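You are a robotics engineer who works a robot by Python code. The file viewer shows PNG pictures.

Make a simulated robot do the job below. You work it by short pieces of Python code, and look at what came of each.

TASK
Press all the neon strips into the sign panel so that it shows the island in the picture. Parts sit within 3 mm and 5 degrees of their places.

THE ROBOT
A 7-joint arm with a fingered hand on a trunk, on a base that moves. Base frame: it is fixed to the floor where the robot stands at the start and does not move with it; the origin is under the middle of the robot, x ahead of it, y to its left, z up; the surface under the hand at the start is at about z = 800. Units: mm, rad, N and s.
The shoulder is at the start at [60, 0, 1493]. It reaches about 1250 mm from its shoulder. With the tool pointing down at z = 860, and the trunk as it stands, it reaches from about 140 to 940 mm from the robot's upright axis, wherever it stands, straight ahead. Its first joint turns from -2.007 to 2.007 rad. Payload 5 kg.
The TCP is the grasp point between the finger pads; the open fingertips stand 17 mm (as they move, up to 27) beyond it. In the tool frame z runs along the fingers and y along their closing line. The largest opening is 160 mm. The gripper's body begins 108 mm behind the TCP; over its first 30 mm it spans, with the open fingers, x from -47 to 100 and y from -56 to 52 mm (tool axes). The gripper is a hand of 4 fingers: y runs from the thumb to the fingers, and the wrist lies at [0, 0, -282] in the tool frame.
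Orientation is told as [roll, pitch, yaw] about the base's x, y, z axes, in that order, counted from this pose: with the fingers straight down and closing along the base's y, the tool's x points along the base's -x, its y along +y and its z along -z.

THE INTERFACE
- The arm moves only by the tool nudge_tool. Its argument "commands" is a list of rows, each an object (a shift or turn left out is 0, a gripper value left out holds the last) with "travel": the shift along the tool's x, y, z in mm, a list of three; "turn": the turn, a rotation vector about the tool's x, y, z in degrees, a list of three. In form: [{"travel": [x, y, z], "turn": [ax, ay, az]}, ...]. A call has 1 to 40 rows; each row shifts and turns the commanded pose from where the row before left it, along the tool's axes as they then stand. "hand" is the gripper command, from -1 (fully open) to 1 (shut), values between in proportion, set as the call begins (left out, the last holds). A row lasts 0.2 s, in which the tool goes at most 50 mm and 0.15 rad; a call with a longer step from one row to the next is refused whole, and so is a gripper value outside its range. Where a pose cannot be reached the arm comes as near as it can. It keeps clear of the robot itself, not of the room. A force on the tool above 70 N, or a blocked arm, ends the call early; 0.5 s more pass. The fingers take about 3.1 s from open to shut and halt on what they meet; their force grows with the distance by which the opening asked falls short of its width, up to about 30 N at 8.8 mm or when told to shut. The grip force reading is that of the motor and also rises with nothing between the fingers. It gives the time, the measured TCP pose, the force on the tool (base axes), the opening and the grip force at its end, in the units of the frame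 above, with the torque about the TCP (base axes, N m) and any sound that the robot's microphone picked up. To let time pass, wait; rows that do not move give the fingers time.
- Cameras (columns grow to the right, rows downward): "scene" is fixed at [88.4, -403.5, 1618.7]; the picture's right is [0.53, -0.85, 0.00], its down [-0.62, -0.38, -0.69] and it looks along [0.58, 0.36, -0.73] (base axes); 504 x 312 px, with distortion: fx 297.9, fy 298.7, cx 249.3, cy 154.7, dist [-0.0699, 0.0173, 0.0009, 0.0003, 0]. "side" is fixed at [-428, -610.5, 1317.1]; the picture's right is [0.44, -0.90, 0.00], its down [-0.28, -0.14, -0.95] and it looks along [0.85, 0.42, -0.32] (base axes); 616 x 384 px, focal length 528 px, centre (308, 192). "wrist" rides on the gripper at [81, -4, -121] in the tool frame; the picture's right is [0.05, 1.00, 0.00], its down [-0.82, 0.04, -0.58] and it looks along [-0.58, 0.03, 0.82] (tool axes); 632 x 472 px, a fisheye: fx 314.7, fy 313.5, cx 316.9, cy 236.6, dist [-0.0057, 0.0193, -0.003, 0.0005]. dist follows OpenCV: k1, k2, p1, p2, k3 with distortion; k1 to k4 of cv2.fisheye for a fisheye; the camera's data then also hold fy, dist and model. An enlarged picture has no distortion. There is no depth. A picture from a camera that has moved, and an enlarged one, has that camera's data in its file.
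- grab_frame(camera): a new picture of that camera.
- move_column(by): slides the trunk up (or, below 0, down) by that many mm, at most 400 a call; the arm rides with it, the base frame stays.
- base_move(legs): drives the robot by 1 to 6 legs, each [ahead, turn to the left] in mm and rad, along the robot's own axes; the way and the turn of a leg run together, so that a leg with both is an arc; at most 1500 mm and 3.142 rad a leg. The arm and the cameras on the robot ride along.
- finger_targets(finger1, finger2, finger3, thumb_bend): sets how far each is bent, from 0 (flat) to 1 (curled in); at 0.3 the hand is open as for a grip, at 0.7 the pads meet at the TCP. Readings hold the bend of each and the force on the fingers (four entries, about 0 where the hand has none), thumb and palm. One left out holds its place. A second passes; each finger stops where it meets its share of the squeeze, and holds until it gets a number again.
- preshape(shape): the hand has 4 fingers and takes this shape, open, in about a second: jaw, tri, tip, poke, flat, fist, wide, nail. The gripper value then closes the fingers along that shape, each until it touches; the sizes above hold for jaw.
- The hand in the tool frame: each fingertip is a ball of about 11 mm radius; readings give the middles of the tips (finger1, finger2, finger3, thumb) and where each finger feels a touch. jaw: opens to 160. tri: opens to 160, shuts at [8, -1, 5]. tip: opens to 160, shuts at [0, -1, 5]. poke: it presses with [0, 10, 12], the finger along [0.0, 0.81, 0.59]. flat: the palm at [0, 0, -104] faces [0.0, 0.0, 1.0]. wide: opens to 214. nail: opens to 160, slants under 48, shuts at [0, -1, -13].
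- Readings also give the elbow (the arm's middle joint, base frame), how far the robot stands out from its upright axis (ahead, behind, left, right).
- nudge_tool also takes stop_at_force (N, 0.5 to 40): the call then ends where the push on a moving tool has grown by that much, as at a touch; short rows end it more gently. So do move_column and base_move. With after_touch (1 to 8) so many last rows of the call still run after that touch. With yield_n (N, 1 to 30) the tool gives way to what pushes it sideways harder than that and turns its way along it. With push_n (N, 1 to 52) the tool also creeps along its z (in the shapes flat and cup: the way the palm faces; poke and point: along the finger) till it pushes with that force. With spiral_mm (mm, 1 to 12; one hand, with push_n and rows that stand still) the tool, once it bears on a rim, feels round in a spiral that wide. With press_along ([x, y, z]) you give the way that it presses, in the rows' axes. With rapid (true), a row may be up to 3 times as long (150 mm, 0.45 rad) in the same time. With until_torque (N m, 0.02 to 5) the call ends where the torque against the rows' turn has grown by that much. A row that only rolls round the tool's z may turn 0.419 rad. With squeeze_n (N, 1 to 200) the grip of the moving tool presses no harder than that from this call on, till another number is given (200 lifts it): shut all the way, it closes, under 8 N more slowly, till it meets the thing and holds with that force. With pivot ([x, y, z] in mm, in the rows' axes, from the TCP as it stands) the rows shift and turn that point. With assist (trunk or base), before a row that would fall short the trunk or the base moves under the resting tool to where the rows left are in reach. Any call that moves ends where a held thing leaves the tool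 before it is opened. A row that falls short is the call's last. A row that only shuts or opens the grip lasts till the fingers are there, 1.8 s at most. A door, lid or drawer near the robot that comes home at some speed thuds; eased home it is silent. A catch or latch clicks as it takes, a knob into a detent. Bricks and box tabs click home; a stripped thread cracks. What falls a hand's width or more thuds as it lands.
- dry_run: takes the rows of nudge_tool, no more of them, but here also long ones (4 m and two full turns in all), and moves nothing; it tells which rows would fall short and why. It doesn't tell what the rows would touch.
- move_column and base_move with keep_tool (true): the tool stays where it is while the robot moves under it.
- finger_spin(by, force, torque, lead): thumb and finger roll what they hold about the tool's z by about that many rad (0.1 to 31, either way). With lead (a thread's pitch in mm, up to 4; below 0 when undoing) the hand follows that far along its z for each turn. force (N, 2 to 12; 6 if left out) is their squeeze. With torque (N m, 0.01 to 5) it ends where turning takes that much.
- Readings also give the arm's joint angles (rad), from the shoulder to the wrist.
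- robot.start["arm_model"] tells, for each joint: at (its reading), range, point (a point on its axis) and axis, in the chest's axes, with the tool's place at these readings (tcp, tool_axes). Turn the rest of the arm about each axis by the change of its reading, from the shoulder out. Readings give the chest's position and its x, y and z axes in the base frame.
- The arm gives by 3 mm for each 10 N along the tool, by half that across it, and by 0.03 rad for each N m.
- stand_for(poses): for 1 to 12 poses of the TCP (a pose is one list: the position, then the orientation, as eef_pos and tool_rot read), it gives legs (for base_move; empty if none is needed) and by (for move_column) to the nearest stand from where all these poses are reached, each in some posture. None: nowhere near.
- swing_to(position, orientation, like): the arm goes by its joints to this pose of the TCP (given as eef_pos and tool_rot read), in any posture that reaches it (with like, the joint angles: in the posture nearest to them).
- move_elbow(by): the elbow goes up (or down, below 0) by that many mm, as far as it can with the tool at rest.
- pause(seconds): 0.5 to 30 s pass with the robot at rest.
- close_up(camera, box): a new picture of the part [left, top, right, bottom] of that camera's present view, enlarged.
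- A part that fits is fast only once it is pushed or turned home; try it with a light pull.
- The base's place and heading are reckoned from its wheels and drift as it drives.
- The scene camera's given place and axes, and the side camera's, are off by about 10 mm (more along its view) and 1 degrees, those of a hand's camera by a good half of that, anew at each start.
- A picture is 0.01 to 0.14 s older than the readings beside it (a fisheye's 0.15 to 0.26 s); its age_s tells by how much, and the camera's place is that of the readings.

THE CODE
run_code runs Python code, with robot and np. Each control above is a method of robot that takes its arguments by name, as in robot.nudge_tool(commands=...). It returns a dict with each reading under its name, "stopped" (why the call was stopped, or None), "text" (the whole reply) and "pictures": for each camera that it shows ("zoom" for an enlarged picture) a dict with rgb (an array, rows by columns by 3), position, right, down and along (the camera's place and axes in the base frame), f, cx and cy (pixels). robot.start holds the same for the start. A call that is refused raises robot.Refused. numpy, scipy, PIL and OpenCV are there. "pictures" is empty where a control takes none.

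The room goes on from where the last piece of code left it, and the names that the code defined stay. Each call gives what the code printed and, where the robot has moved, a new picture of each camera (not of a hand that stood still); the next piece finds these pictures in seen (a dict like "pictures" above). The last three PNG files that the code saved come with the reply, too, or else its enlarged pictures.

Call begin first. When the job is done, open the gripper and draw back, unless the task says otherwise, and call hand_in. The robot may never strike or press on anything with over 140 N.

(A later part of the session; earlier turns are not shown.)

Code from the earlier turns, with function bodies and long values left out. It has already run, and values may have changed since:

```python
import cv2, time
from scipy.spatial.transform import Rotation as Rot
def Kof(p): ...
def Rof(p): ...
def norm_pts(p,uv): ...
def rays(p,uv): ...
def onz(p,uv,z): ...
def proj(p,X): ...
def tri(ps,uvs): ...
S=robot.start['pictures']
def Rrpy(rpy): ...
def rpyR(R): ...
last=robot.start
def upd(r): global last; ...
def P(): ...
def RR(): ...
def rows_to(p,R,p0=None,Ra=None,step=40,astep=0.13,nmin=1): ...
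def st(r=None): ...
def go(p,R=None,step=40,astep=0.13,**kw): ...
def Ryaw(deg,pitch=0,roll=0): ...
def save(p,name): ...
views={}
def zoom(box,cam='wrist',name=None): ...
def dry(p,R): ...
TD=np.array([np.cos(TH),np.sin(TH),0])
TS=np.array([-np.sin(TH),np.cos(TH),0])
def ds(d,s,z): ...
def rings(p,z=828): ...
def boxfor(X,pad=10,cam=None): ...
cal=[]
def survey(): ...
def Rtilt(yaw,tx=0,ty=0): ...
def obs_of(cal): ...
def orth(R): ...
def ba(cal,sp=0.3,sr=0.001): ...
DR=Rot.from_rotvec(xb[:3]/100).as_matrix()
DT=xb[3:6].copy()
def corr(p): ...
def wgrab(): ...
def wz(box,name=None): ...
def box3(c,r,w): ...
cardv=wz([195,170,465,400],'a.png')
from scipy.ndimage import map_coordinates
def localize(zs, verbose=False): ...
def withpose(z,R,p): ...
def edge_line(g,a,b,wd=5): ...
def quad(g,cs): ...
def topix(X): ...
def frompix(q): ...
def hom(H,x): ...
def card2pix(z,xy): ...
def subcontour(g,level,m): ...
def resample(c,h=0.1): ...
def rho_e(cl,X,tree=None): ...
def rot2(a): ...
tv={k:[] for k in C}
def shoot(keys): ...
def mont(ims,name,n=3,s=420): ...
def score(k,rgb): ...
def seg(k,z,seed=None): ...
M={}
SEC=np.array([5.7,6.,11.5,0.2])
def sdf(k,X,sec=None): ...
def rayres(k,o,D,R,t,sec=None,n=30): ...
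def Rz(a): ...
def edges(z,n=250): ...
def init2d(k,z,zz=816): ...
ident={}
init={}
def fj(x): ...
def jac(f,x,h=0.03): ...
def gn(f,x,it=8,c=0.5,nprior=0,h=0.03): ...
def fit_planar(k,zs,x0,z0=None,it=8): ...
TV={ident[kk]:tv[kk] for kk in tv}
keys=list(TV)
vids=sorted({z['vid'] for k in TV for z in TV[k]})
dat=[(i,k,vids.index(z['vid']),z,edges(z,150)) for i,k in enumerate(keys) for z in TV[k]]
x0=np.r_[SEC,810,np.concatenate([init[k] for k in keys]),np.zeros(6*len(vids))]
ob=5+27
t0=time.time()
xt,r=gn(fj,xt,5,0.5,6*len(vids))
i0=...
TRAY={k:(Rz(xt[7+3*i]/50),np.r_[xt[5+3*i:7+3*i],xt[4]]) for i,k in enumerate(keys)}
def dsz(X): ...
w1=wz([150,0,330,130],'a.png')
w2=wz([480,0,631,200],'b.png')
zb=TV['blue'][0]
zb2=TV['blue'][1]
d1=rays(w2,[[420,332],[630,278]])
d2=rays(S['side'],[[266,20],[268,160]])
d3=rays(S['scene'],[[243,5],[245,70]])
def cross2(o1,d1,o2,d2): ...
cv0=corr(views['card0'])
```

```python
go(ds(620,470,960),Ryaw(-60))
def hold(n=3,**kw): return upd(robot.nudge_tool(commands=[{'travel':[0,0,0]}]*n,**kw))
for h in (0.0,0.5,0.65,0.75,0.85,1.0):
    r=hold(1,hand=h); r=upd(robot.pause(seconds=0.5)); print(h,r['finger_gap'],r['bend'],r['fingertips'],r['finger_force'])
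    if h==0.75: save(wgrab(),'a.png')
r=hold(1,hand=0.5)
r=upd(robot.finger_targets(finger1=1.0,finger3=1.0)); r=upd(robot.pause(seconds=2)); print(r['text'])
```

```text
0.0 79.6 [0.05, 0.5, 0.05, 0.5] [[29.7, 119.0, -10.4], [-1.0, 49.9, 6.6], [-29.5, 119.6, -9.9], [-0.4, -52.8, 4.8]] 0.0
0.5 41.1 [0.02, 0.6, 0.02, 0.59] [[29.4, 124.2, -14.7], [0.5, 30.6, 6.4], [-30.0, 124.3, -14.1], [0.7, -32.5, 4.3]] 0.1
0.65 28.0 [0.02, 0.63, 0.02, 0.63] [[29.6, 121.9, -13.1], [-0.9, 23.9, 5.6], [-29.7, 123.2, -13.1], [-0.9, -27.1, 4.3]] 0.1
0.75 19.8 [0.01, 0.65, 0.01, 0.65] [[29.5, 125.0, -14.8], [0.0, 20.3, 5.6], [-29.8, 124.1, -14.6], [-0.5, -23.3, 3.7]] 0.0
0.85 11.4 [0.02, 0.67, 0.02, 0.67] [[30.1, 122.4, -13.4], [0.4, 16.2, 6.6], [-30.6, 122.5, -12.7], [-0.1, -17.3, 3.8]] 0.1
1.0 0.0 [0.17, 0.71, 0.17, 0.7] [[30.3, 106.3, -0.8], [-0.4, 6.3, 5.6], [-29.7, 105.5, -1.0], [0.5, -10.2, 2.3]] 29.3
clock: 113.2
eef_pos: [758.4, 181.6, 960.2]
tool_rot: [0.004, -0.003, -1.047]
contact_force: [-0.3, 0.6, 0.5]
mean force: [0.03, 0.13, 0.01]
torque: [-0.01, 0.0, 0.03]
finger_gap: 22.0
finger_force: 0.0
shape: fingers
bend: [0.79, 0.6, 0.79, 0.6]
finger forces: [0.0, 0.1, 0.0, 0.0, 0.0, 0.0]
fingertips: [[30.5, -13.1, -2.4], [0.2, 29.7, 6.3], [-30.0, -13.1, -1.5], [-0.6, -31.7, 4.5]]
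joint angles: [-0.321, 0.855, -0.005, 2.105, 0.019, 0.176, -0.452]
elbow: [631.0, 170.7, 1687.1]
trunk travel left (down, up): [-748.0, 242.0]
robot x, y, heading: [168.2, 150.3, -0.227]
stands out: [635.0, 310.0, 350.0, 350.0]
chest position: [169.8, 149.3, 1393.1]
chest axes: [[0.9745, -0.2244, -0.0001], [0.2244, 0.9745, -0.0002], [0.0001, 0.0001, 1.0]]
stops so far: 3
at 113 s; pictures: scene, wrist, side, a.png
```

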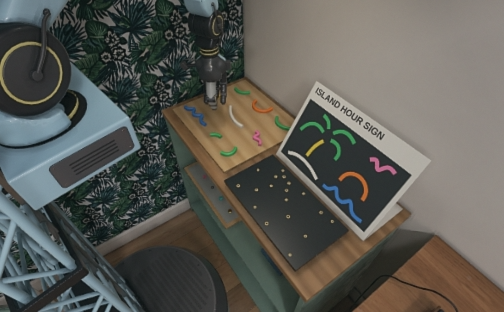

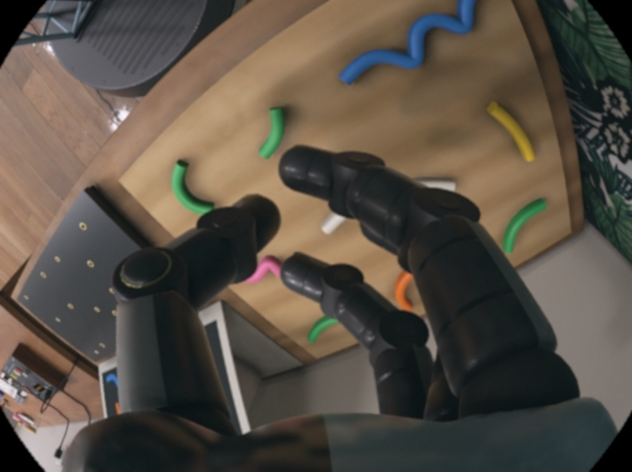

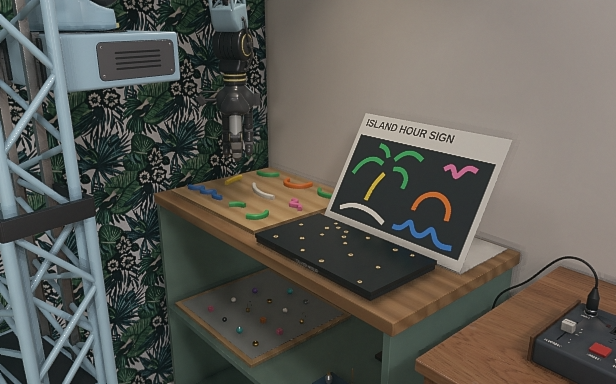

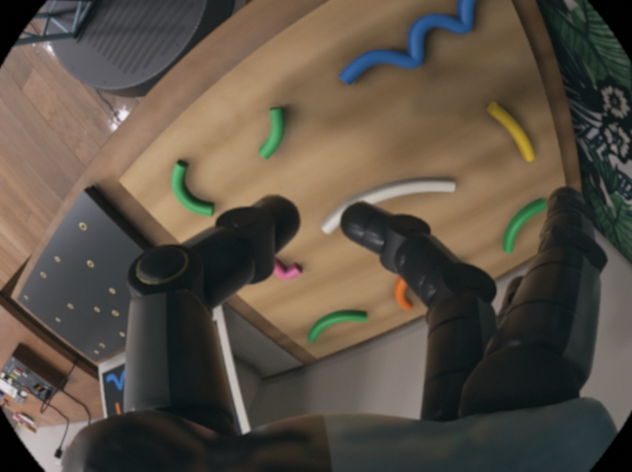

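```python
r=upd(robot.finger_targets(finger1=1.0,finger3=1.0)); print(r['bend'],r['fingertips'],r['finger forces'],r['finger_force'])
r=upd(robot.pause(seconds=2)); print(r['bend'],r['fingertips'],r['finger forces'])
r=upd(robot.finger_targets(finger2=0.65,thumb_bend=0.65)); print(r['bend'],r['fingertips'],r['finger forces'],r['finger_force'])
save(wgrab(),'a.png'); zoom([190,70,280,170],'side','b.png')
```

```text
[0.88, 0.6, 0.88, 0.6] [[29.5, -23.8, -23.7], [0.2, 29.7, 6.3], [-30.3, -23.8, -23.4], [-0.6, -31.7, 4.5]] [0.0, 0.1, 0.0, 0.0, 0.1, 0.0] 0.1
[1.0, 0.6, 1.0, 0.38] [[30.1, -24.9, -52.4], [0.2, 29.7, 6.3], [-30.7, -25.0, -52.6], [-0.4, -33.5, 3.9]] [0.0, 0.1, 0.1, 0.0, 0.0, 0.0]
[1.0, 0.65, 1.0, 0.66] [[30.1, -24.9, -52.4], [0.4, 21.6, 6.5], [-30.7, -25.0, -52.6], [-0.2, -14.7, -3.8]] [0.0, 0.0, 0.0, 0.0, 0.0, 0.0] 0.0
at 118 s; pictures: scene, wrist, side, a.png, b.png
```

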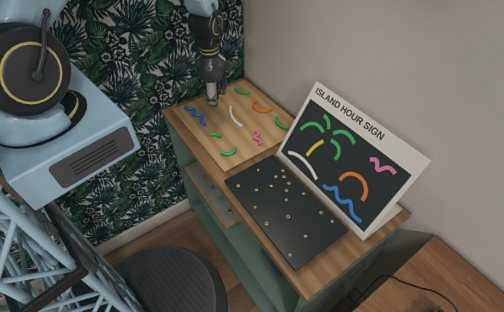

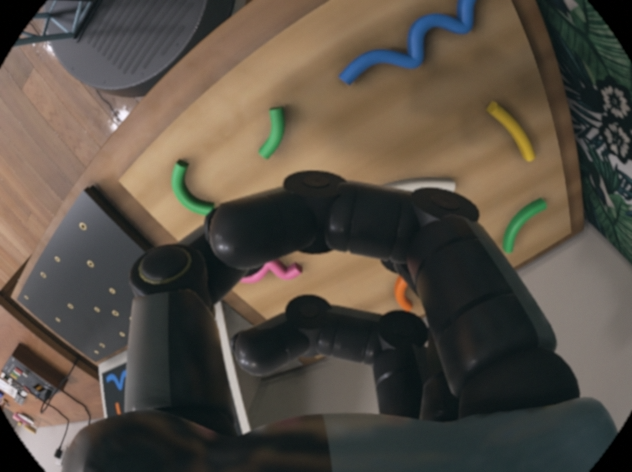

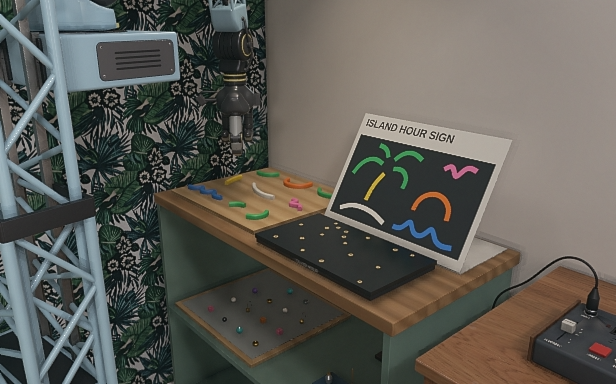

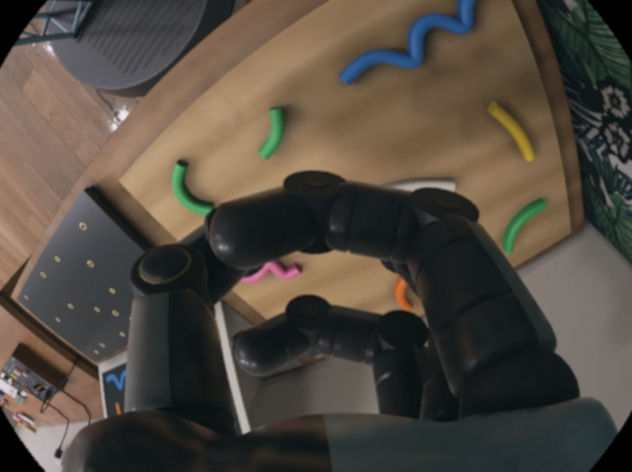

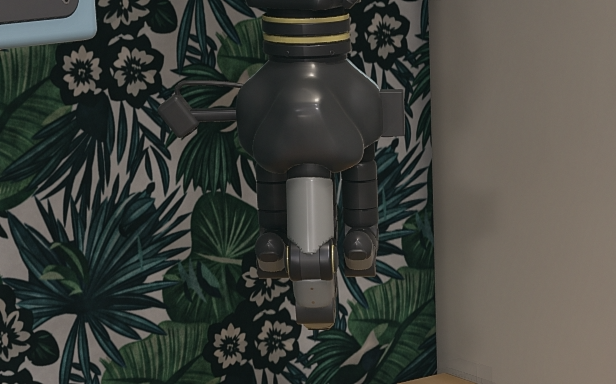

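```python
r=upd(robot.preshape(shape='tip')); r=hold(1,hand=0.68); r=upd(robot.pause(seconds=1.5)); print(r['shape'],r['bend'],r['fingertips'],r['finger_gap'])
raw=[zs[0] for zs in cal]
RTC=orth(np.mean([z['Rt'].T@Rof(z) for z in raw],0)); PTC=np.mean([z['Rt'].T@(z['position']-z['tcp']) for z in raw],0)
print(PTC,np.std([z['Rt'].T@(z['position']-z['tcp']) for z in raw],0))
PTC=PTC+RTC@DT; RTC=RTC@DR; print(PTC)
def toolpose(z):
    R=Rof(z)@RTC.T; return R,z['position']-R@PTC
def tangent(k,s):
    cl=M[k]['cl']; i=int(round(s*(len(cl)-1))); t=cl[min(i+15,len(cl)-1)]-cl[max(i-15,0)]; return cl[i],t/np.linalg.norm(t)
def grasp_model(k,s,side,hb=12.5):
    # tool pose in the strip's frame; side=+1: finger on the left of the running direction; hb: ball centre over the strip's bottom
    c,t=tangent(k,s); y=side*np.r_[-t[1],t[0],0]; zt=np.array([0,0,-1.]); x=np.cross(y,zt); R=np.c_[x,y,zt]
    return R,np.r_[c,hb]-R@np.array([0,-1.2,5.0])
def comp(A,B): return A[0]@B[0],A[0]@B[1]+A[1]
def inv(A): return A[0].T,-A[0].T@A[1]
def yawof(R): return np.degrees(rpyR(R)[2])
def GOAL(k): return np.eye(3),M[k]['c']
def show_grasp(k,G):
    for nm,T in (('tray',TRAY[k]),('panel',GOAL(k))):
        R,p=comp(T,G); print(k,nm,'yaw %.0f'%yawof(R),'tcp',dsz(p)[0],'spare',dsz(p+R@[30,135,-15])[0][:2],dsz(p+R@[-30,135,-15])[0][:2],'cam',dsz(p+R@[100,0,-121])[0])
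for k in M:
    for side in (1,-1): show_grasp(k,grasp_model(k,0.5,side))
```

```text
tip [0.04, 0.64, 0.01, 0.63] [[30.6, 119.6, -11.1], [0.1, 22.8, 5.9], [-29.6, 124.3, -13.9], [0.6, -26.4, 4.5]] 26.2
[  81.35   -3.59 -121.56] [1.31 0.7  1.04]
[  82.72   -6.34 -125.88]
gsmall tray yaw 106 tcp [597.24 442.51 827.21] spare [512.83 332.97] [474.38 379.03] cam [661.33 365.75 948.21]
gsmall panel yaw 36 tcp [691.17 139.85 839.7 ] spare [559.65 182.59] [590.13 234.27] cam [640.37  53.72 960.7 ]
gsmall tray yaw -74 tcp [599.08 444.05 827.21] spare [683.49 553.59] [721.94 507.53] cam [535.   520.82 948.21]
gsmall panel yaw -144 tcp [693.24 138.64 839.7 ] spare [824.76  95.9 ] [794.28  44.22] cam [744.04 224.77 960.7 ]
gA tray yaw 98 tcp [823.13 619.1  827.21] spare [723.39 523.31] [692.21 574.57] cam [875.11 533.67 948.21]
gA panel yaw -102 tcp [698.78  72.18 839.7 ] spare [825.47 127.63] [837.03  68.76] cam [679.51 170.31 960.7 ]
gA tray yaw -82 tcp [825.18 620.35 827.21] spare [924.92 716.15] [956.11 664.89] cam [773.21 705.78 948.21]
gA panel yaw 78 tcp [696.42  71.72 839.7 ] spare [569.74  16.27] [558.17  75.14] cam [715.69 -26.41 960.7 ]
gB tray yaw -111 tcp [833.87 350.6  827.21] spare [967.34 386.8 ] [970.11 326.86] cam [829.25 450.5  948.21]
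gB panel yaw 99 tcp [654.56 180.05 839.7 ] spare [556.13  82.91] [524.25 133.74] cam [707.69  95.33 960.7 ]
gB tray yaw 69 tcp [831.47 350.49 827.21] spare [698.  314.3] [695.23 374.24] cam [836.08 250.6  948.21]
gB panel yaw -81 tcp [656.59 181.33 839.7 ] spare [755.03 278.46] [786.9  227.63] cam [603.46 266.05 960.7 ]
gC tray yaw 149 tcp [592.12 325.37 827.21] spare [605.3  187.71] [545.75 195.08] cam [691.36 313.08 948.21]
gC panel yaw -153 tcp [649.57  61.7  839.7 ] spare [773.05  -0.57] [735.06 -47.  ] cam [712.89 139.1  960.7 ]
gC tray yaw -31 tcp [592.41 327.75 827.21] spare [579.23 465.42] [638.78 458.04] cam [493.17 340.05 948.21]
gC panel yaw 27 tcp [647.71  63.22 839.7 ] spare [524.23 125.49] [562.22 171.93] cam [584.39 -14.17 960.7 ]
yellow tray yaw -3 tcp [711.01 647.07 827.21] spare [635.45 762.9 ] [691.62 784.  ] cam [617.4  611.91 948.21]
yellow panel yaw -38 tcp [601.11 133.81 839.7 ] spare [606.75 271.99] [664.75 256.59] cam [504.46 159.47 960.7 ]
yellow tray yaw 177 tcp [711.85 644.83 827.21] spare [787.41 529.  ] [731.24 507.9 ] cam [805.47 679.99 948.21]
yellow panel yaw 142 tcp [600.49 131.49 839.7 ] spare [594.85  -6.69] [536.86   8.71] cam [697.15 105.83 960.7 ]
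white tray yaw 54 tcp [701.23 494.47 827.21] spare [562.93 494.44] [575.94 553.01] cam [679.56 396.85 948.21]
white panel yaw -114 tcp [545.04 135.46 839.7 ] spare [680.46 163.48] [679.58 103.49] cam [546.5  235.45 960.7 ]
white tray yaw -126 tcp [703.57 493.95 827.21] spare [841.86 493.98] [828.86 435.41] cam [725.24 591.57 948.21]
white panel yaw 66 tcp [542.64 135.49 839.7 ] spare [407.21 107.47] [408.09 167.46] cam [541.18  35.5  960.7 ]
orange tray yaw 83 tcp [813.01 477.33 827.21] spare [692.19 410.05] [675.06 467.55] cam [841.55 381.49 948.21]
orange panel yaw -113 tcp [625.97 -37.29 839.7 ] spare [760.45  -5.02] [761.46 -65.02] cam [624.29  62.7  960.7 ]
orange tray yaw -97 tcp [815.31 478.02 827.21] spare [936.13 545.3 ] [953.25 487.8 ] cam [786.76 573.86 948.21]
orange panel yaw 67 tcp [623.58 -37.33 839.7 ] spare [489.1  -69.59] [488.09  -9.6 ] cam [ 625.26 -137.31  960.7 ]
pink tray yaw -99 tcp [711.21 343.82 827.21] spare [834.31 406.84] [849.42 348.77] cam [686.04 440.6  948.21]
pink panel yaw -65 tcp [677.51 -64.95 839.7 ] spare [743.55  56.55] [788.8   17.15] cam [602.1    0.73 960.7 ]
pink tray yaw 81 tcp [708.89 343.22 827.21] spare [585.79 280.2 ] [570.68 338.27] cam [734.06 246.44 948.21]
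pink panel yaw 115 tcp [675.94 -66.76 839.7 ] spare [ 609.89 -188.27] [ 564.65 -148.86] cam [ 751.34 -132.44  960.7 ]
blue tray yaw -74 tcp [585.05 594.32 827.21] spare [669.36 703.94] [707.85 657.91] cam [520.9  671.04 948.21]
blue panel yaw -80 tcp [533.29 -37.89 839.7 ] spare [629.37  61.57] [662.46  11.51] cam [478.15  45.53 960.7 ]
blue tray yaw 106 tcp [583.21 592.78 827.21] spare [498.89 483.17] [460.4  529.19] cam [647.36 516.07 948.21]
blue panel yaw 100 tcp [531.29 -39.22 839.7 ] spare [ 435.2  -138.68] [402.12 -88.62] cam [ 586.42 -122.64  960.7 ]
at 123 s; pictures: scene, wrist, side
```

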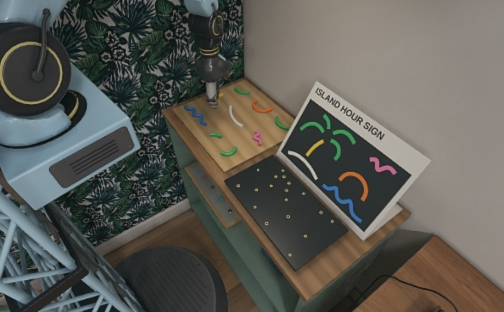

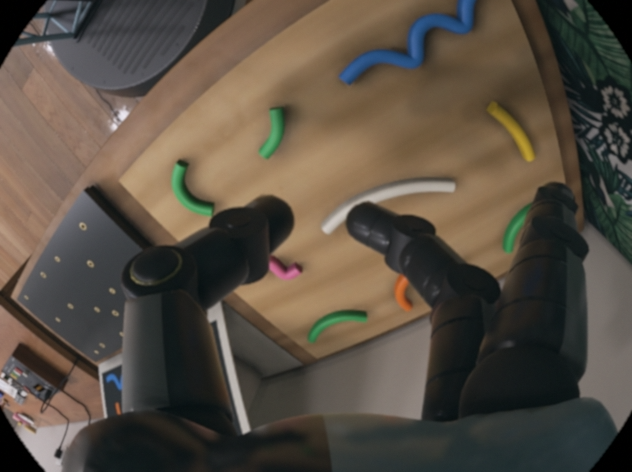

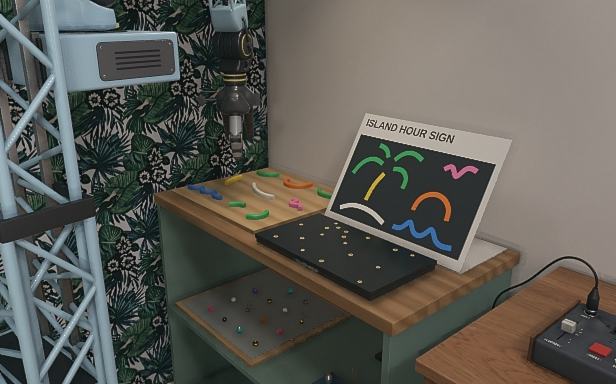

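```python
for z in raw: print(z['Rt'].T@(z['position']-z['tcp']),np.degrees(Rot.from_matrix(orth(z['Rt'].T@Rof(z))@(RTC@DR.T).T).as_rotvec()))
for sq in (8,12,16,22):
    r=hold(1,hand=1,squeeze_n=sq); r=upd(robot.pause(seconds=1.5)); print(sq,r['bend'],r['fingertips'],r['finger_force'],r['finger forces'],r['eef_pos'],wgrab()['position'])
r=hold(1,hand=0.68); r=upd(robot.pause(seconds=1.5)); print(r['bend'],r['fingertips'],r['finger_gap'])
```

```text
[  79.99   -3.24 -120.7 ] [-0.01 -0.03 -0.07]
[  82.9    -3.94 -121.7 ] [ 0.08  0.03 -0.03]
[  79.86   -4.36 -120.22] [-0.01  0.05 -0.08]
[  82.84   -3.59 -122.53] [-0.   -0.13  0.06]
[  82.35   -2.3  -120.12] [-0.06 -0.04  0.  ]
[  82.04   -3.36 -122.78] [-0.07  0.09  0.09]
[  82.92   -4.99 -120.8 ] [ 0.01 -0.05  0.05]
[  79.93   -3.75 -121.55] [0.13 0.   0.01]
[  79.91   -3.16 -121.89] [-0.09 -0.01 -0.02]
[  80.81   -3.22 -123.3 ] [ 0.02  0.09 -0.  ]
8 [0.27, 0.71, 0.22, 0.7] [[30.1, 95.2, 4.0], [-0.1, 7.3, 6.1], [-29.9, 101.6, 2.2], [-0.1, -12.7, 3.9]] 7.9 [0.0, 0.1, 0.0, 0.1, 0.1, 0.0] [758.4, 181.6, 960.2] [ 710.31  250.51 1086.  ]
12 [0.27, 0.71, 0.27, 0.7] [[30.1, 95.2, 4.0], [0.7, 6.0, 6.8], [-29.7, 94.1, 4.9], [0.4, -10.5, 3.8]] 12.1 [0.0, 0.0, 0.1, 0.1, 0.0, 0.0] [758.5, 181.6, 960.2] [ 710.31  250.51 1086.  ]
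16 [0.27, 0.71, 0.27, 0.71] [[30.1, 95.2, 4.0], [0.7, 6.0, 6.8], [-29.7, 94.1, 4.9], [-0.1, -11.0, 2.9]] 16.5 [0.1, 0.0, 0.0, 0.1, 0.0, 0.0] [758.4, 181.6, 960.2] [ 710.31  250.51 1086.  ]
22 [0.27, 0.71, 0.27, 0.71] [[30.1, 95.2, 4.0], [0.7, 6.0, 6.8], [-29.7, 94.1, 4.9], [0.0, -9.8, 3.6]] 22.4 [0.1, 0.0, 0.0, 0.1, 0.0, 0.0] [758.4, 181.6, 960.2] [ 710.31  250.51 1086.  ]
[0.02, 0.64, 0.02, 0.64] [[29.8, 124.4, -15.2], [0.2, 23.1, 5.5], [-30.5, 123.1, -12.4], [-0.5, -24.9, 3.3]] 24.5
at 136 s; pictures: scene, wrist, side
```

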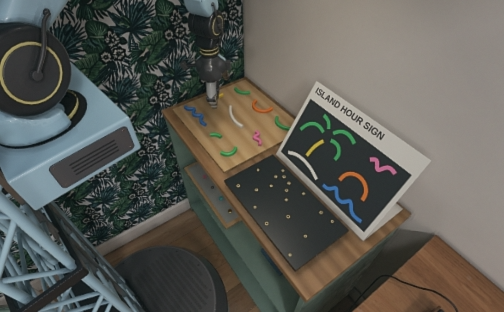

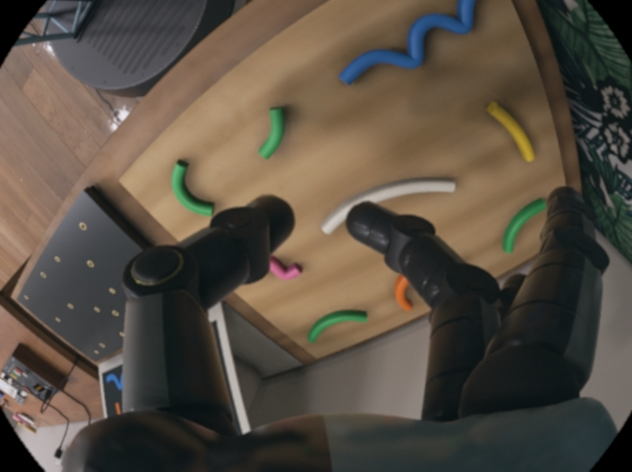

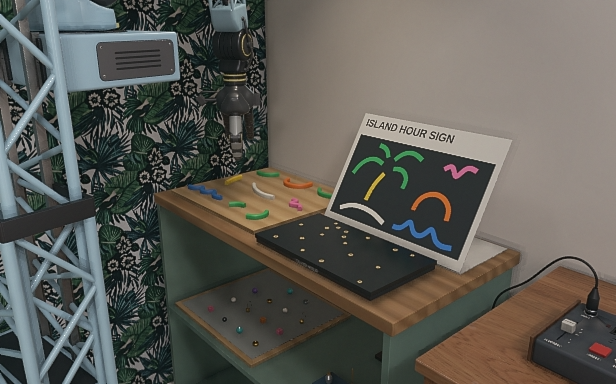

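```python
PTC=np.array([81.2,-3.8,-121.3])+(RTC@DR.T)@DT
for h in (0.88,0.93,0.97,0.99,1.0):
    r=hold(1,hand=h,squeeze_n=200); r=upd(robot.pause(seconds=2.5)); print(h,r['bend'],r['fingertips'],r['finger_force'],r['finger_gap'])
r=hold(1,hand=0.68); r=upd(robot.pause(seconds=1.5)); print(r['bend'],r['fingertips'],r['finger_gap'])
```

```text
0.88 [0.02, 0.68, 0.02, 0.68] [[29.8, 124.4, -15.2], [-0.7, 14.9, 5.8], [-30.6, 123.7, -14.9], [0.3, -16.7, 3.9]] 0.0 9.3
0.93 [0.02, 0.69, 0.01, 0.69] [[30.7, 124.6, -14.4], [-0.7, 12.8, 6.1], [-30.1, 126.1, -14.9], [0.5, -15.6, 5.2]] 0.1 3.8
0.97 [0.27, 0.71, 0.28, 0.7] [[29.6, 95.0, 4.9], [-0.3, 7.9, 5.7], [-30.0, 93.8, 3.9], [0.2, -8.1, 4.2]] 29.9 0.0
0.99 [0.27, 0.71, 0.27, 0.7] [[29.8, 93.6, 4.6], [-0.3, 7.9, 5.7], [-30.4, 93.9, 4.7], [0.2, -8.1, 4.2]] 30.3 0.0
1.0 [0.27, 0.71, 0.27, 0.7] [[29.8, 93.6, 4.6], [-0.3, 7.9, 5.7], [-30.4, 93.9, 4.7], [0.2, -8.1, 4.2]] 29.8 0.0
[0.01, 0.64, 0.02, 0.64] [[30.7, 123.9, -14.3], [-0.9, 22.9, 6.0], [-30.5, 124.9, -15.0], [0.7, -25.2, 4.7]] 24.8
at 159 s; pictures: scene, wrist, side
```

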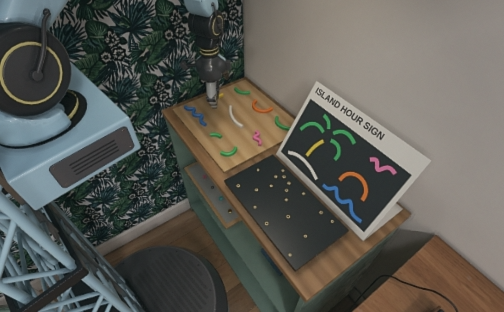

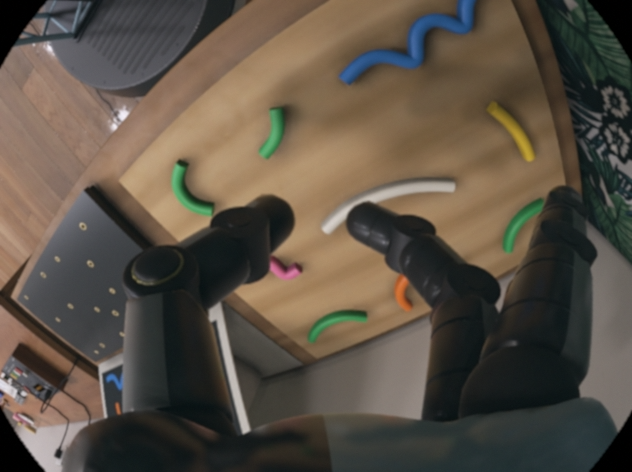

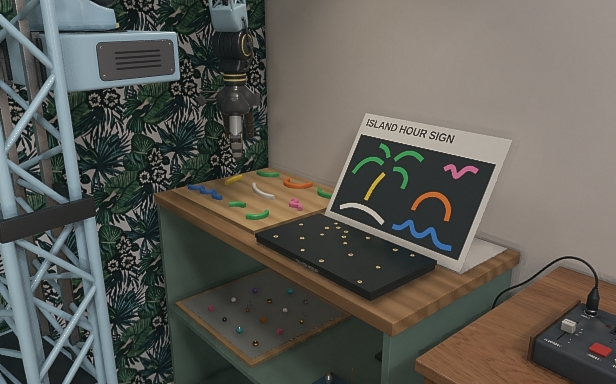

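```python
def tips(): return np.array(last['fingertips'],float)
def fingercaps(ft=None):
    ft=tips() if ft is None else ft; caps=[]
    for i in range(4):
        sg=-1 if i==3 else 1
        caps.append((ft[i],ft[i]+[0,sg*24,-26],12.8)); caps.append((ft[i]+[0,sg*24,-26],ft[i]+[0,sg*42,-50],15))
    return caps
def occluded(z,D,caps=None):
    R,p=toolpose(z); Dt=D@R; o=(z['position']-p)@R; bad=np.zeros(len(D),bool)
    for a,b,rad in (caps or z.get('caps') or fingercaps()):
        for u in np.linspace(0,1,8):
            v=a+(b-a)*u-o; bad|=np.linalg.norm(v-(Dt@v)[:,None]*Dt,axis=1)<rad
    return bad
def modelpts(k,T,zs=(0,13),step=20):
    cl=M[k]['cl'][::step]; return np.vstack([np.c_[cl,np.full(len(cl),h)] for h in zs])@T[0].T+T[1]
def stripzoom(k,T,w=None,pad=9):
    w=w or wgrab(); X=modelpts(k,T); X=np.vstack([X+[a,b,0] for a in(-pad,pad) for b in(-pad,pad)])
    z=wz(boxfor(X,2,w)); z['caps']=fingercaps(); return z
def stripedges(k,z,T,n=400,tol=4.0,lv=None):
    g,l0=score(k,z['rgb']); lv=l0 if lv is None else lv
    m=((g>lv)&(z['rgb'].max(2)>(62 if k=='white' else 28))).astype(np.uint8)
    m=cv2.morphologyEx(m,cv2.MORPH_OPEN,np.ones((3,3))); nn,lab,stt,_=cv2.connectedComponentsWithStats(m)
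    m=np.isin(lab,[i for i in range(1,nn) if stt[i,4]>400])
    E=subcontour(g,lv,m); E=E[(E.min(1)>2)&(E.max(1)<z['rgb'].shape[1]-3)]; D=rays(z,E)
    ok=~occluded(z,D); E=E[ok]; D=D[ok]
    ok=np.abs(rayres(k,z['position'],D,T[0],T[1]))<tol; E=E[ok]; D=D[ok]
    i=np.linspace(0,len(E)-1,min(n,len(E))).astype(int); return E[i],D[i]
def fitpose(k,z,T,dof='planar',prior=None,tol=4.0,verbose=True,lv=None):
    E,D=stripedges(k,z,T,tol=tol,lv=lv)
    sig=np.array(prior if prior is not None else ([1e-3,1e-3,10,10,10,1.0] if dof=='planar' else [5,5,5,5,5,5]),float) # deg, mm (world axes)
    def TT(x): return Rot.from_rotvec(np.radians(x[:3]*np.minimum(sig[:3],1))).as_matrix()@T[0],T[1]+x[3:6]*np.minimum(sig[3:],1)
    def f(x):
        R,t=TT(x); return np.r_[rayres(k,z['position'],D,R,t)-x[6],0.6*x[:6]*np.minimum(sig,1)/sig,x[6]*2]
    x,r=gn(f,np.zeros(7),4,1.5,7); x,r=gn(f,x,8,0.25,7); r=r[:-7]
    z['fit']=(E,r)
    if verbose: print(k,'fit dx',x[:6]*np.minimum(sig,1),'bias %.2f mad %.3f inl %.2f n %d'%(x[6],np.median(abs(r)),np.mean(abs(r)<0.3),len(r)))
    return TT(x)
def overlay(k,z,T,name=None,extra=None):
    o=z['rgb'].copy()
    if 'fit' in z:
        for q,rr in zip(*z['fit']): cv2.circle(o,(int(round(q[0])),int(round(q[1]))),1,(0,255,255) if abs(rr)<0.3 else (255,0,0),-1)
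    for h in (0,-8):
        for q in proj(z,np.c_[M[k]['pins'],[h,h]]@T[0].T+T[1]): cv2.drawMarker(o,(int(q[0]),int(q[1])),(255,255,0),cv2.MARKER_CROSS,8)
    if extra is not None:
        for q in proj(z,extra): cv2.drawMarker(o,(int(q[0]),int(q[1])),(255,0,255),cv2.MARKER_TILTED_CROSS,8)
    if name: save(o,name)
    return o
def goyaw(p,yaw,**kw):
    # goes the short way unless told by steps; yaw in degrees
    return go(p,Ryaw(yaw),**kw)
def settle(t=0.6): return upd(robot.pause(seconds=t))
k='gsmall'; G=grasp_model(k,0.5,1); Rg,pg=comp(TRAY[k],G); print(yawof(Rg))
go(pg+[0,0,110],Ryaw(20)); print(last['joint angles'])
print(dry(pg+[0,0,30],Rg))
```

```text
106.35502944570273
[-0.218, 0.888, 0.086, 2.169, -0.681, 0.105, -1.199]
every row is in reach
fingertips at the last pose, as now bent (base frame): [[612.0, 104.0, 872.0], [701.0, 160.0, 852.0], [595.0, 161.0, 873.0], [747.0, 174.0, 854.0]]
at 162 s; pictures: scene, wrist, side
```

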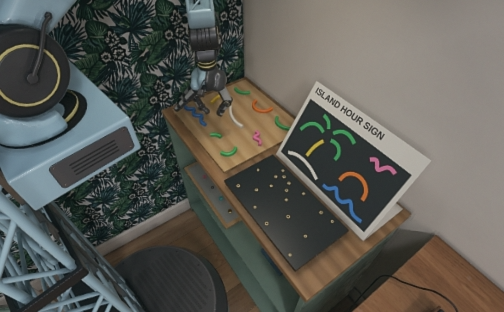

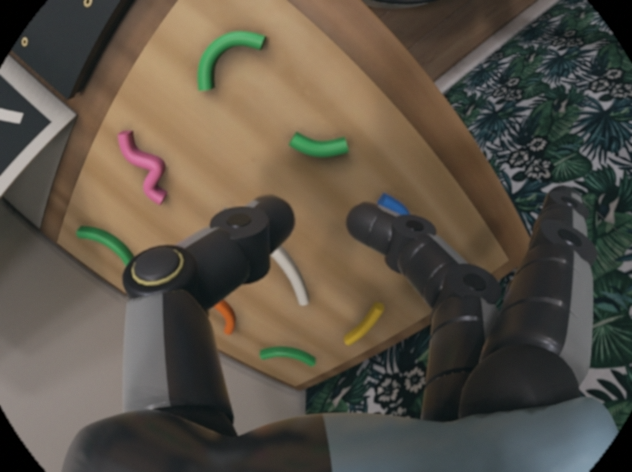

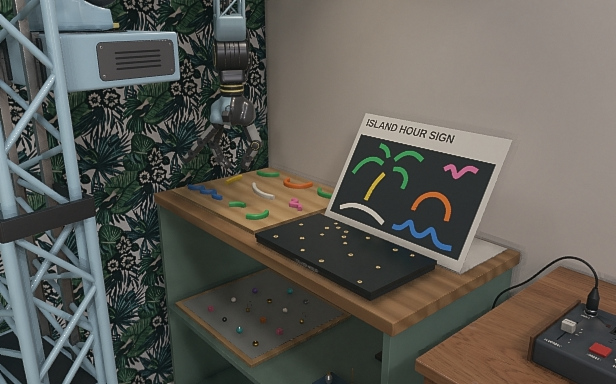

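```python
go(pg+[0,0,70],Rg); go(pg+[0,0,25],Rg,step=20); settle(); st(); print(last['joint angles'])
z=stripzoom(k,TRAY[k]); T=fitpose(k,z,TRAY[k]); overlay(k,z,T,'a.png',extra=tips()[[1,3]]@toolpose(z)[0].T+toolpose(z)[1])
def relerr(Tnow,Twant):
    return Tnow[0].T@(Twant[1]-Tnow[1]),np.degrees(Rot.from_matrix(Tnow[0].T@Twant[0]).as_rotvec())
print(relerr(toolpose(z),comp(T,G)))
```

```text
t 166.1 pos [726.4, 167.3, 853.1] rpy [  0.06   0.06 106.28] F [0.5, -0.6, -0.9] T [0.02, 0.0, -0.03] gap 24.8 ff 0.1 stop None
[-0.323, 1.068, -0.031, 2.079, -1.396, -0.026, -1.95]
gsmall fit dx [-0.   -0.    0.1  -0.4   1.41 -0.37] bias 0.37 mad 0.087 inl 0.83 n 400
(array([-2.96,  2.93, 25.97]), array([-0.04, -0.06, -0.15]))
at 166 s; pictures: scene, wrist, side, a.png
```

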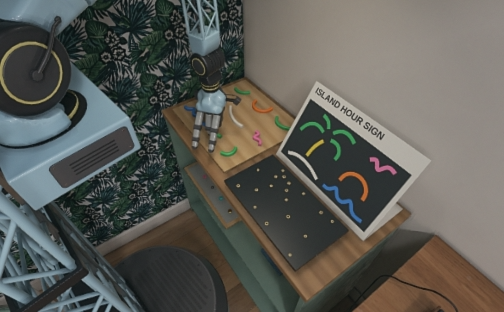

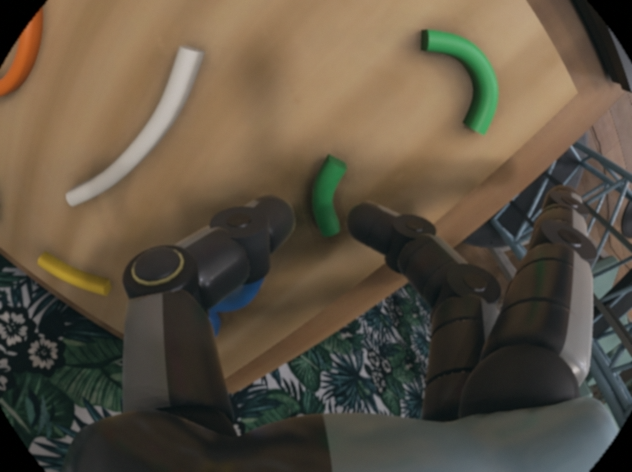

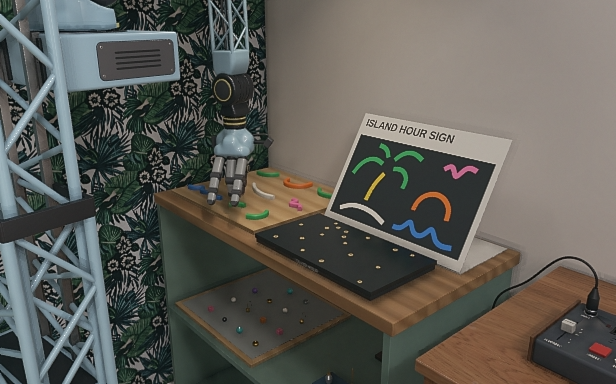

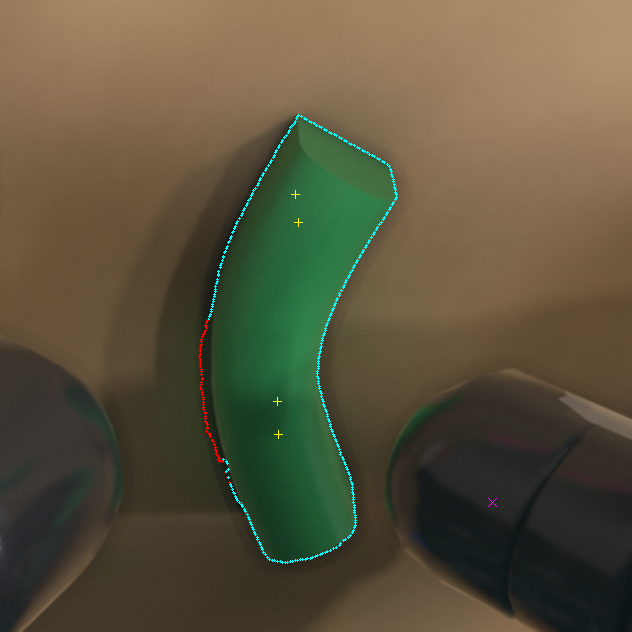

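```python
def silmask(k,z,T):
    a,h1,h,de=SEC; cl=M[k]['cl']; idx=np.unique(np.r_[np.arange(0,len(cl),12),len(cl)-1]); Tn=np.gradient(cl,axis=0); Tn/=np.linalg.norm(Tn,axis=1)[:,None]
    an=np.linspace(0,np.pi,11); sec=np.r_[[[a,0]],np.c_[a*np.cos(an),h1+(h-h1)*np.sin(an)],[[-a,0]]]
    N=np.c_[-Tn[idx,1],Tn[idx,0]]; X=np.concatenate([cl[idx,None,:]+sec[None,:,:1]*N[:,None,:],np.broadcast_to(sec[None,:,1:],(len(idx),len(sec),1))],2)
    uv=proj(z,X.reshape(-1,3)@T[0].T+T[1]).reshape(len(idx),-1,2); m=np.zeros(z['rgb'].shape[:2],np.uint8)
    for i in range(len(idx)-1):
        cv2.fillConvexPoly(m,cv2.convexHull(np.round(uv[i:i+2].reshape(-1,2)*4).astype(np.int32)),1,shift=2)
    return m
def modeledges(k,z,T,win=1.2,n=350,mask=True):
    m=silmask(k,z,T); cs,_=cv2.findContours(m,cv2.RETR_EXTERNAL,cv2.CHAIN_APPROX_NONE); c=np.vstack([x[:,0] for x in cs]).astype(float)
    c=c[np.linspace(0,len(c)-1,min(len(c),n)).astype(int)]; H,W=m.shape
    gy,gx=np.gradient(cv2.GaussianBlur(m.astype(np.float32),(0,0),2.5)); a=[c[:,1],c[:,0]]
    N=-np.c_[map_coordinates(gx,a,order=1),map_coordinates(gy,a,order=1)]; N/=np.linalg.norm(N,axis=1)[:,None]+1e-9
    ppm=z['f']/((T[1]-z['position'])@z['along']); wp=max(win*ppm,3); o=np.arange(-wp-2,wp+2.01,0.5)
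    ok=(c[:,0]>wp+6)&(c[:,0]<W-wp-7)&(c[:,1]>wp+6)&(c[:,1]<H-wp-7); c=c[ok]; N=N[ok]
    if mask: ok=~occluded(z,rays(z,c)); c=c[ok]; N=N[ok]
    g,_=score(k,z['rgb']); im=cv2.GaussianBlur(z['rgb'].astype(np.float32),(0,0),0.6); Tt=np.c_[-N[:,1],N[:,0]]
    def samp(img,c,o): 
        return np.mean([map_coordinates(img,[c[:,1:]+N[:,1:]*o+Tt[:,1:]*t,c[:,:1]+N[:,:1]*o+Tt[:,:1]*t],order=1,mode='nearest') for t in(-1,0,1)],0)
    if k=='white':
        pr=np.stack([samp(im[...,j],c,o) for j in range(3)],2); d=np.linalg.norm(pr[:,6:]-pr[:,:-6],axis=2)/(pr[:,6:].mean(2)+pr[:,:-6].mean(2)+40)
        ps=samp(g,c,o); d=d*0.5+np.abs(ps[:,:-6]-ps[:,6:])
    else:
        ps=samp(g,c,o); d=ps[:,:-6]-ps[:,6:]
    c=c+N*o[3:-3][d.argmax(1)][:,None]; q=d.max(1); o2=np.arange(-4,4.01,0.5)
    for _ in range(2):
        pr=np.stack([samp(im[...,j],c,o2) for j in range(3)],2); ci=pr[:,:3].mean(1); co=pr[:,-3:].mean(1); dv=ci-co; con=np.linalg.norm(dv,axis=1)
        al=np.clip(np.einsum('nij,nj->ni',pr-co[:,None],dv)/(con[:,None]**2+1e-6),0,1)
        c=c+N*np.clip(al.sum(1)*0.5-4.25,-1.5,1.5)[:,None]
    ok=(con>10)&(q>0.025)
    return c[ok],rays(z,c[ok])
def fitpose(k,zs,T,dof='planar',prior=None,wins=(3.5,1.2,0.7),verbose=True,bias=True):
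    zs=zs if isinstance(zs,list) else [zs]
    sig=np.array(prior if prior is not None else ([1e-3,1e-3,10,10,10,0.8] if dof=='planar' else [5,5,5,5,5,5]),float); sc=np.minimum(sig,1)
    def TT(x): return Rot.from_rotvec(np.radians(x[:3]*sc[:3])).as_matrix()@T[0],T[1]+x[3:6]*sc[3:]
    x=np.zeros(7)
    for win in wins:
        ED=[modeledges(k,z,TT(x),win,mask='caps' in z) for z in zs]
        def f(x):
            R,t=TT(x); return np.r_[np.concatenate([rayres(k,z['position'],D,R,t)-x[6] for z,(E,D) in zip(zs,ED)]),0.5*x[:6]*sc/sig,x[6]*(4 if bias else 100)]
        x,r=gn(f,x,6,max(win/4,0.15),7); r=r[:-7]
    i0=0
    for z,(E,D) in zip(zs,ED): z['fit']=(E,r[i0:i0+len(E)]); i0+=len(E)
    if verbose: print(k,'fit dx',x[:6]*sc,'bias %.2f mad %.3f inl %.2f n %d'%(x[6],np.median(abs(r)),np.mean(abs(r)<0.3),len(r)))
    return TT(x)
SEC=xt[:4].copy()
T=fitpose(k,z,TRAY[k]); overlay(k,z,T,'a.png'); print(relerr(toolpose(z),comp(T,G)))
# refit the section and all tray poses with the better edges
dat=[]
for i,kk in enumerate(keys):
    for zz in TV[kk]:
        Tv=fitpose(kk,zz,TRAY[kk],verbose=False); dat.append((i,kk,vids.index(zz['vid']),zz,modeledges(kk,zz,Tv,0.8,170,False)[1]))
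xt,r=gn(fj,xt,4,0.3,6*len(vids)); print('sec',xt[:4],'z0',xt[4]); print(xt[ob:].reshape(-1,6))
i0=0
for i,kk,v,zz,D in dat:
    rr=r[i0:i0+len(D)]*0.5; i0+=len(D); print(kk,v,'med %.2f mad %.2f max %.2f'%(np.median(rr),np.median(abs(rr-np.median(rr))),abs(rr).max()))
```

```text
gsmall fit dx [0.   0.   0.24 0.01 0.17 0.64] bias 0.04 mad 0.055 inl 0.99 n 350
(array([-1.66,  2.89, 24.96]), array([-0.04, -0.06, -0.28]))
sec [ 5.6   9.27 13.27 -0.14] z0 809.4928782132133
[[-0.26 -0.32 -0.17  1.48  0.11 -0.17]
 [ 0.86  1.46 -1.3  -0.45 -1.33  0.91]
 [ 1.09  2.04  0.88 -0.77 -0.88  0.46]
 [-0.6   0.71  0.01  0.02 -0.19 -1.38]
 [ 0.1  -0.41  1.09  0.75  1.61 -0.57]
 [-1.42 -0.27 -0.4   0.82  1.76 -1.73]]
gC 0 med 0.02 mad 0.05 max 1.15
gsmall 0 med 0.06 mad 0.03 max 0.89
gsmall 1 med 0.04 mad 0.05 max 1.01
gsmall 4 med 0.13 mad 0.10 max 0.42
gsmall 5 med 0.14 mad 0.09 max 1.08
blue 1 med -0.06 mad 0.09 max 1.45
blue 5 med -0.01 mad 0.10 max 2.31
pink 0 med -0.01 mad 0.08 max 1.02
pink 3 med 0.02 mad 0.10 max 0.84
pink 4 med 0.08 mad 0.10 max 0.63
white 0 med -0.07 mad 0.08 max 1.19
white 1 med 0.07 mad 0.09 max 1.03
white 2 med -0.14 mad 0.10 max 1.09
white 4 med -0.18 mad 0.15 max 1.68
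white 5 med 0.03 mad 0.18 max 1.20
yellow 1 med 0.01 mad 0.07 max 0.28
yellow 2 med -0.22 mad 0.08 max 0.58
gB 0 med -0.04 mad 0.03 max 0.55
gB 3 med 0.03 mad 0.04 max 0.68
gB 4 med -0.00 mad 0.06 max 0.96
orange 0 med -0.02 mad 0.04 max 0.37
orange 1 med -0.03 mad 0.05 max 0.49
orange 2 med 0.01 mad 0.08 max 0.69
orange 3 med 0.03 mad 0.04 max 0.39
orange 4 med 0.01 mad 0.08 max 0.59
gA 1 med -0.08 mad 0.02 max 0.42
gA 2 med 0.03 mad 0.02 max 0.17
at 166 s; pictures: a.png
```

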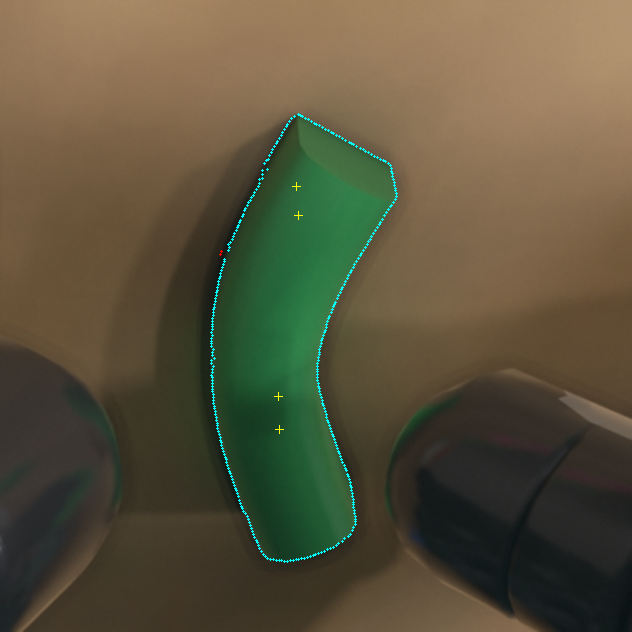

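```python
SEC=xt[:4].copy(); TRAY={kk:(Rz(xt[7+3*i]/50),np.r_[xt[5+3*i:7+3*i],xt[4]]) for i,kk in enumerate(keys)}
def rel(tr,turn=(0,0,0),step=40,**kw):
    tr=np.array(tr,float); rv=np.radians(np.array(turn,float))
    rows=rows_to(tr,Rot.from_rotvec(rv).as_matrix(),np.zeros(3),np.eye(3),step=step)
    r=upd(robot.nudge_tool(commands=rows,**kw))
    if r['stopped']: print('STOP',r['stopped'])
    return r
e,a=relerr(toolpose(z),comp(T,G))
rel([e[0],e[1],e[2]-8],a,step=10); settle(); st()
z=stripzoom(k,TRAY[k]); T=fitpose(k,z,TRAY[k]); e,a=relerr(toolpose(z),comp(T,G)); print(e,a)
rel([e[0],e[1],2],a); r=rel([0,0,12],step=1.0,stop_at_force=2.5); st(); r=settle(); st(); print(r['mean force'],r['fingertips'],r['finger forces'])
z=stripzoom(k,TRAY[k]); T=fitpose(k,z,TRAY[k]); e,a=relerr(toolpose(z),comp(T,G)); print(e,a); overlay(k,z,T,'a.png')
```

```text
t 167.4 pos [723.3, 169.5, 834.8] rpy [  0.     0.11 106.91] F [0.0, 0.1, 0.5] T [0.01, -0.02, 0.0] gap 24.8 ff 0.1 stop None
gsmall fit dx [ 0.    0.    0.25 -1.96  1.23  0.38] bias 0.04 mad 0.085 inl 0.91 n 345
[0.94 0.14 7.71] [ 0.06 -0.02  0.06]
STOP stopped in row 5: the force on the tool changed by as much as was asked; the commanded pose now lies on the row's line, as far along as the tool got
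t 169.5 pos [722.2, 167.7, 831.2] rpy [  0.     0.11 106.91] F [0.0, 0.2, 0.1] T [0.02, -0.05, 0.03] gap 25.5 ff 0.0 stop stopped in row 5: the force on the tool changed by as much as was asked; the commanded pose now lies on the row's line, as far along as the tool got
t 170.1 pos [722.2, 167.6, 831.3] rpy [  0.     0.11 106.91] F [-0.4, -0.1, 0.6] T [0.02, -0.02, 0.02] gap 25.5 ff 0.0 stop None
[0.17, 0.2, 0.44] [[30.7, 123.9, -14.3], [-0.9, 22.9, 6.0], [-30.5, 124.9, -15.0], [0.7, -25.2, 4.7]] [0.0, 0.1, 0.0, 0.0, 0.6, 0.0]
gsmall fit dx [ 0.   -0.    0.09 -1.78  0.29  0.47] bias 0.04 mad 0.089 inl 0.82 n 347
[-0.36 -0.79  3.61] [ 0.08 -0.1   0.17]
at 170 s; pictures: scene, wrist, side, a.png
```

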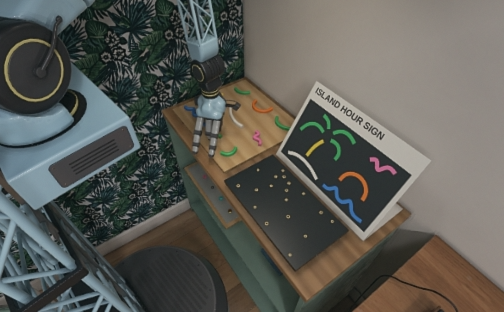

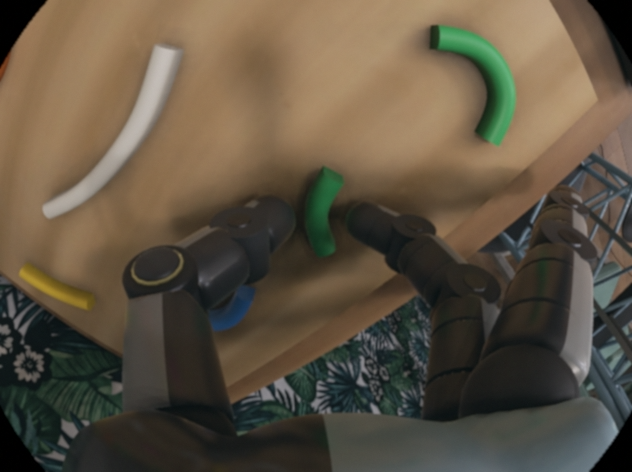

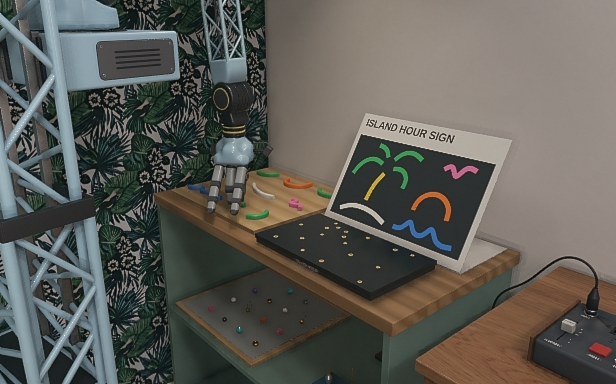

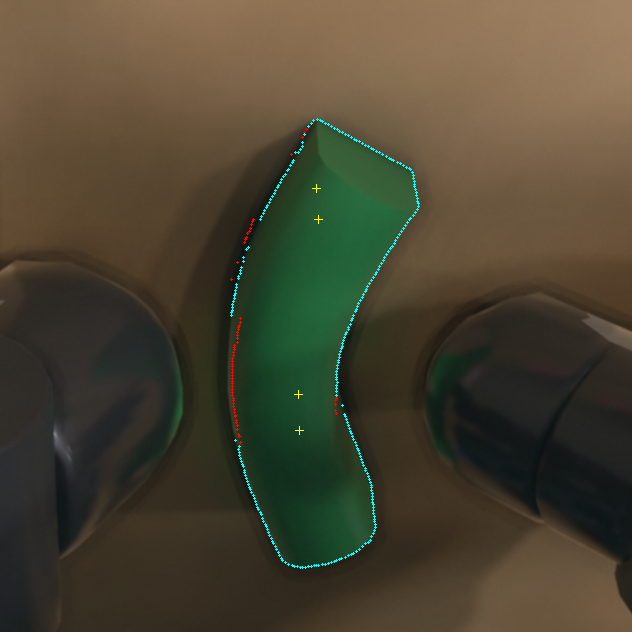

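```python
Rt,pt=toolpose(z); print('tips px',proj(z,tips()[[1,3]]@Rt.T+pt),z['f'],'cam-derived tcp',pt)
rel([0,-0.7,-0.3]); r=hold(1,hand=0.93); r=settle(1.5); st(); print(r['text'])
z=stripzoom(k,T); T1=fitpose(k,z,T); overlay(k,z,T1,'a.png',extra=tips()[[1,3]]@toolpose(z)[0].T+toolpose(z)[1])
```

```text
tips px [[521.32 415.63]
 [ 53.93 388.57]] 1509.7 cam-derived tcp [721.75 167.28 831.07]
t 173.4 pos [722.2, 168.0, 832.6] rpy [ -0.06   0.11 106.91] F [2.6, 0.3, 2.7] T [0.07, -0.06, 0.0] gap 7.6 ff 4.8 stop None
clock: 173.4
eef_pos: [722.2, 168.0, 832.6]
tool_rot: [-0.001, 0.002, 1.866]
contact_force: [2.6, 0.3, 2.7]
mean force: [1.34, 0.31, 2.62]
torque: [0.07, -0.06, 0.0]
finger_gap: 7.6
finger_force: 4.8
shape: tip
bend: [0.14, 0.7, 0.15, 0.68]
finger forces: [0.1, 2.1, 0.1, 0.1, 3.8, 0.0]
fingertips: [[29.8, 109.3, -1.9], [0.7, 11.7, 4.9], [-29.9, 109.2, -2.5], [-0.5, -15.1, 4.2]]
touch: [-, [-0.3, 4.8, 10.3], -, [-0.1, -6.7, 10.6]]
joint angles: [-0.412, 1.121, -0.126, 2.059, -1.262, -0.119, -2.044]
elbow: [688.4, 217.0, 1574.6]
trunk travel left (down, up): [-749.0, 241.0]
robot x, y, heading: [168.2, 150.3, -0.227]
stands out: [605.0, 310.0, 350.0, 350.0]
chest position: [169.2, 148.0, 1392.8]
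chest axes: [[0.9745, -0.2244, -0.0001], [0.2244, 0.9745, -0.0002], [0.0001, 0.0002, 1.0]]
stops so far: 3
gsmall fit dx [ 0.    0.   -0.34  0.83  0.68 -0.06] bias -0.00 mad 0.058 inl 0.94 n 197
at 173 s; pictures: scene, wrist, side, a.png
```

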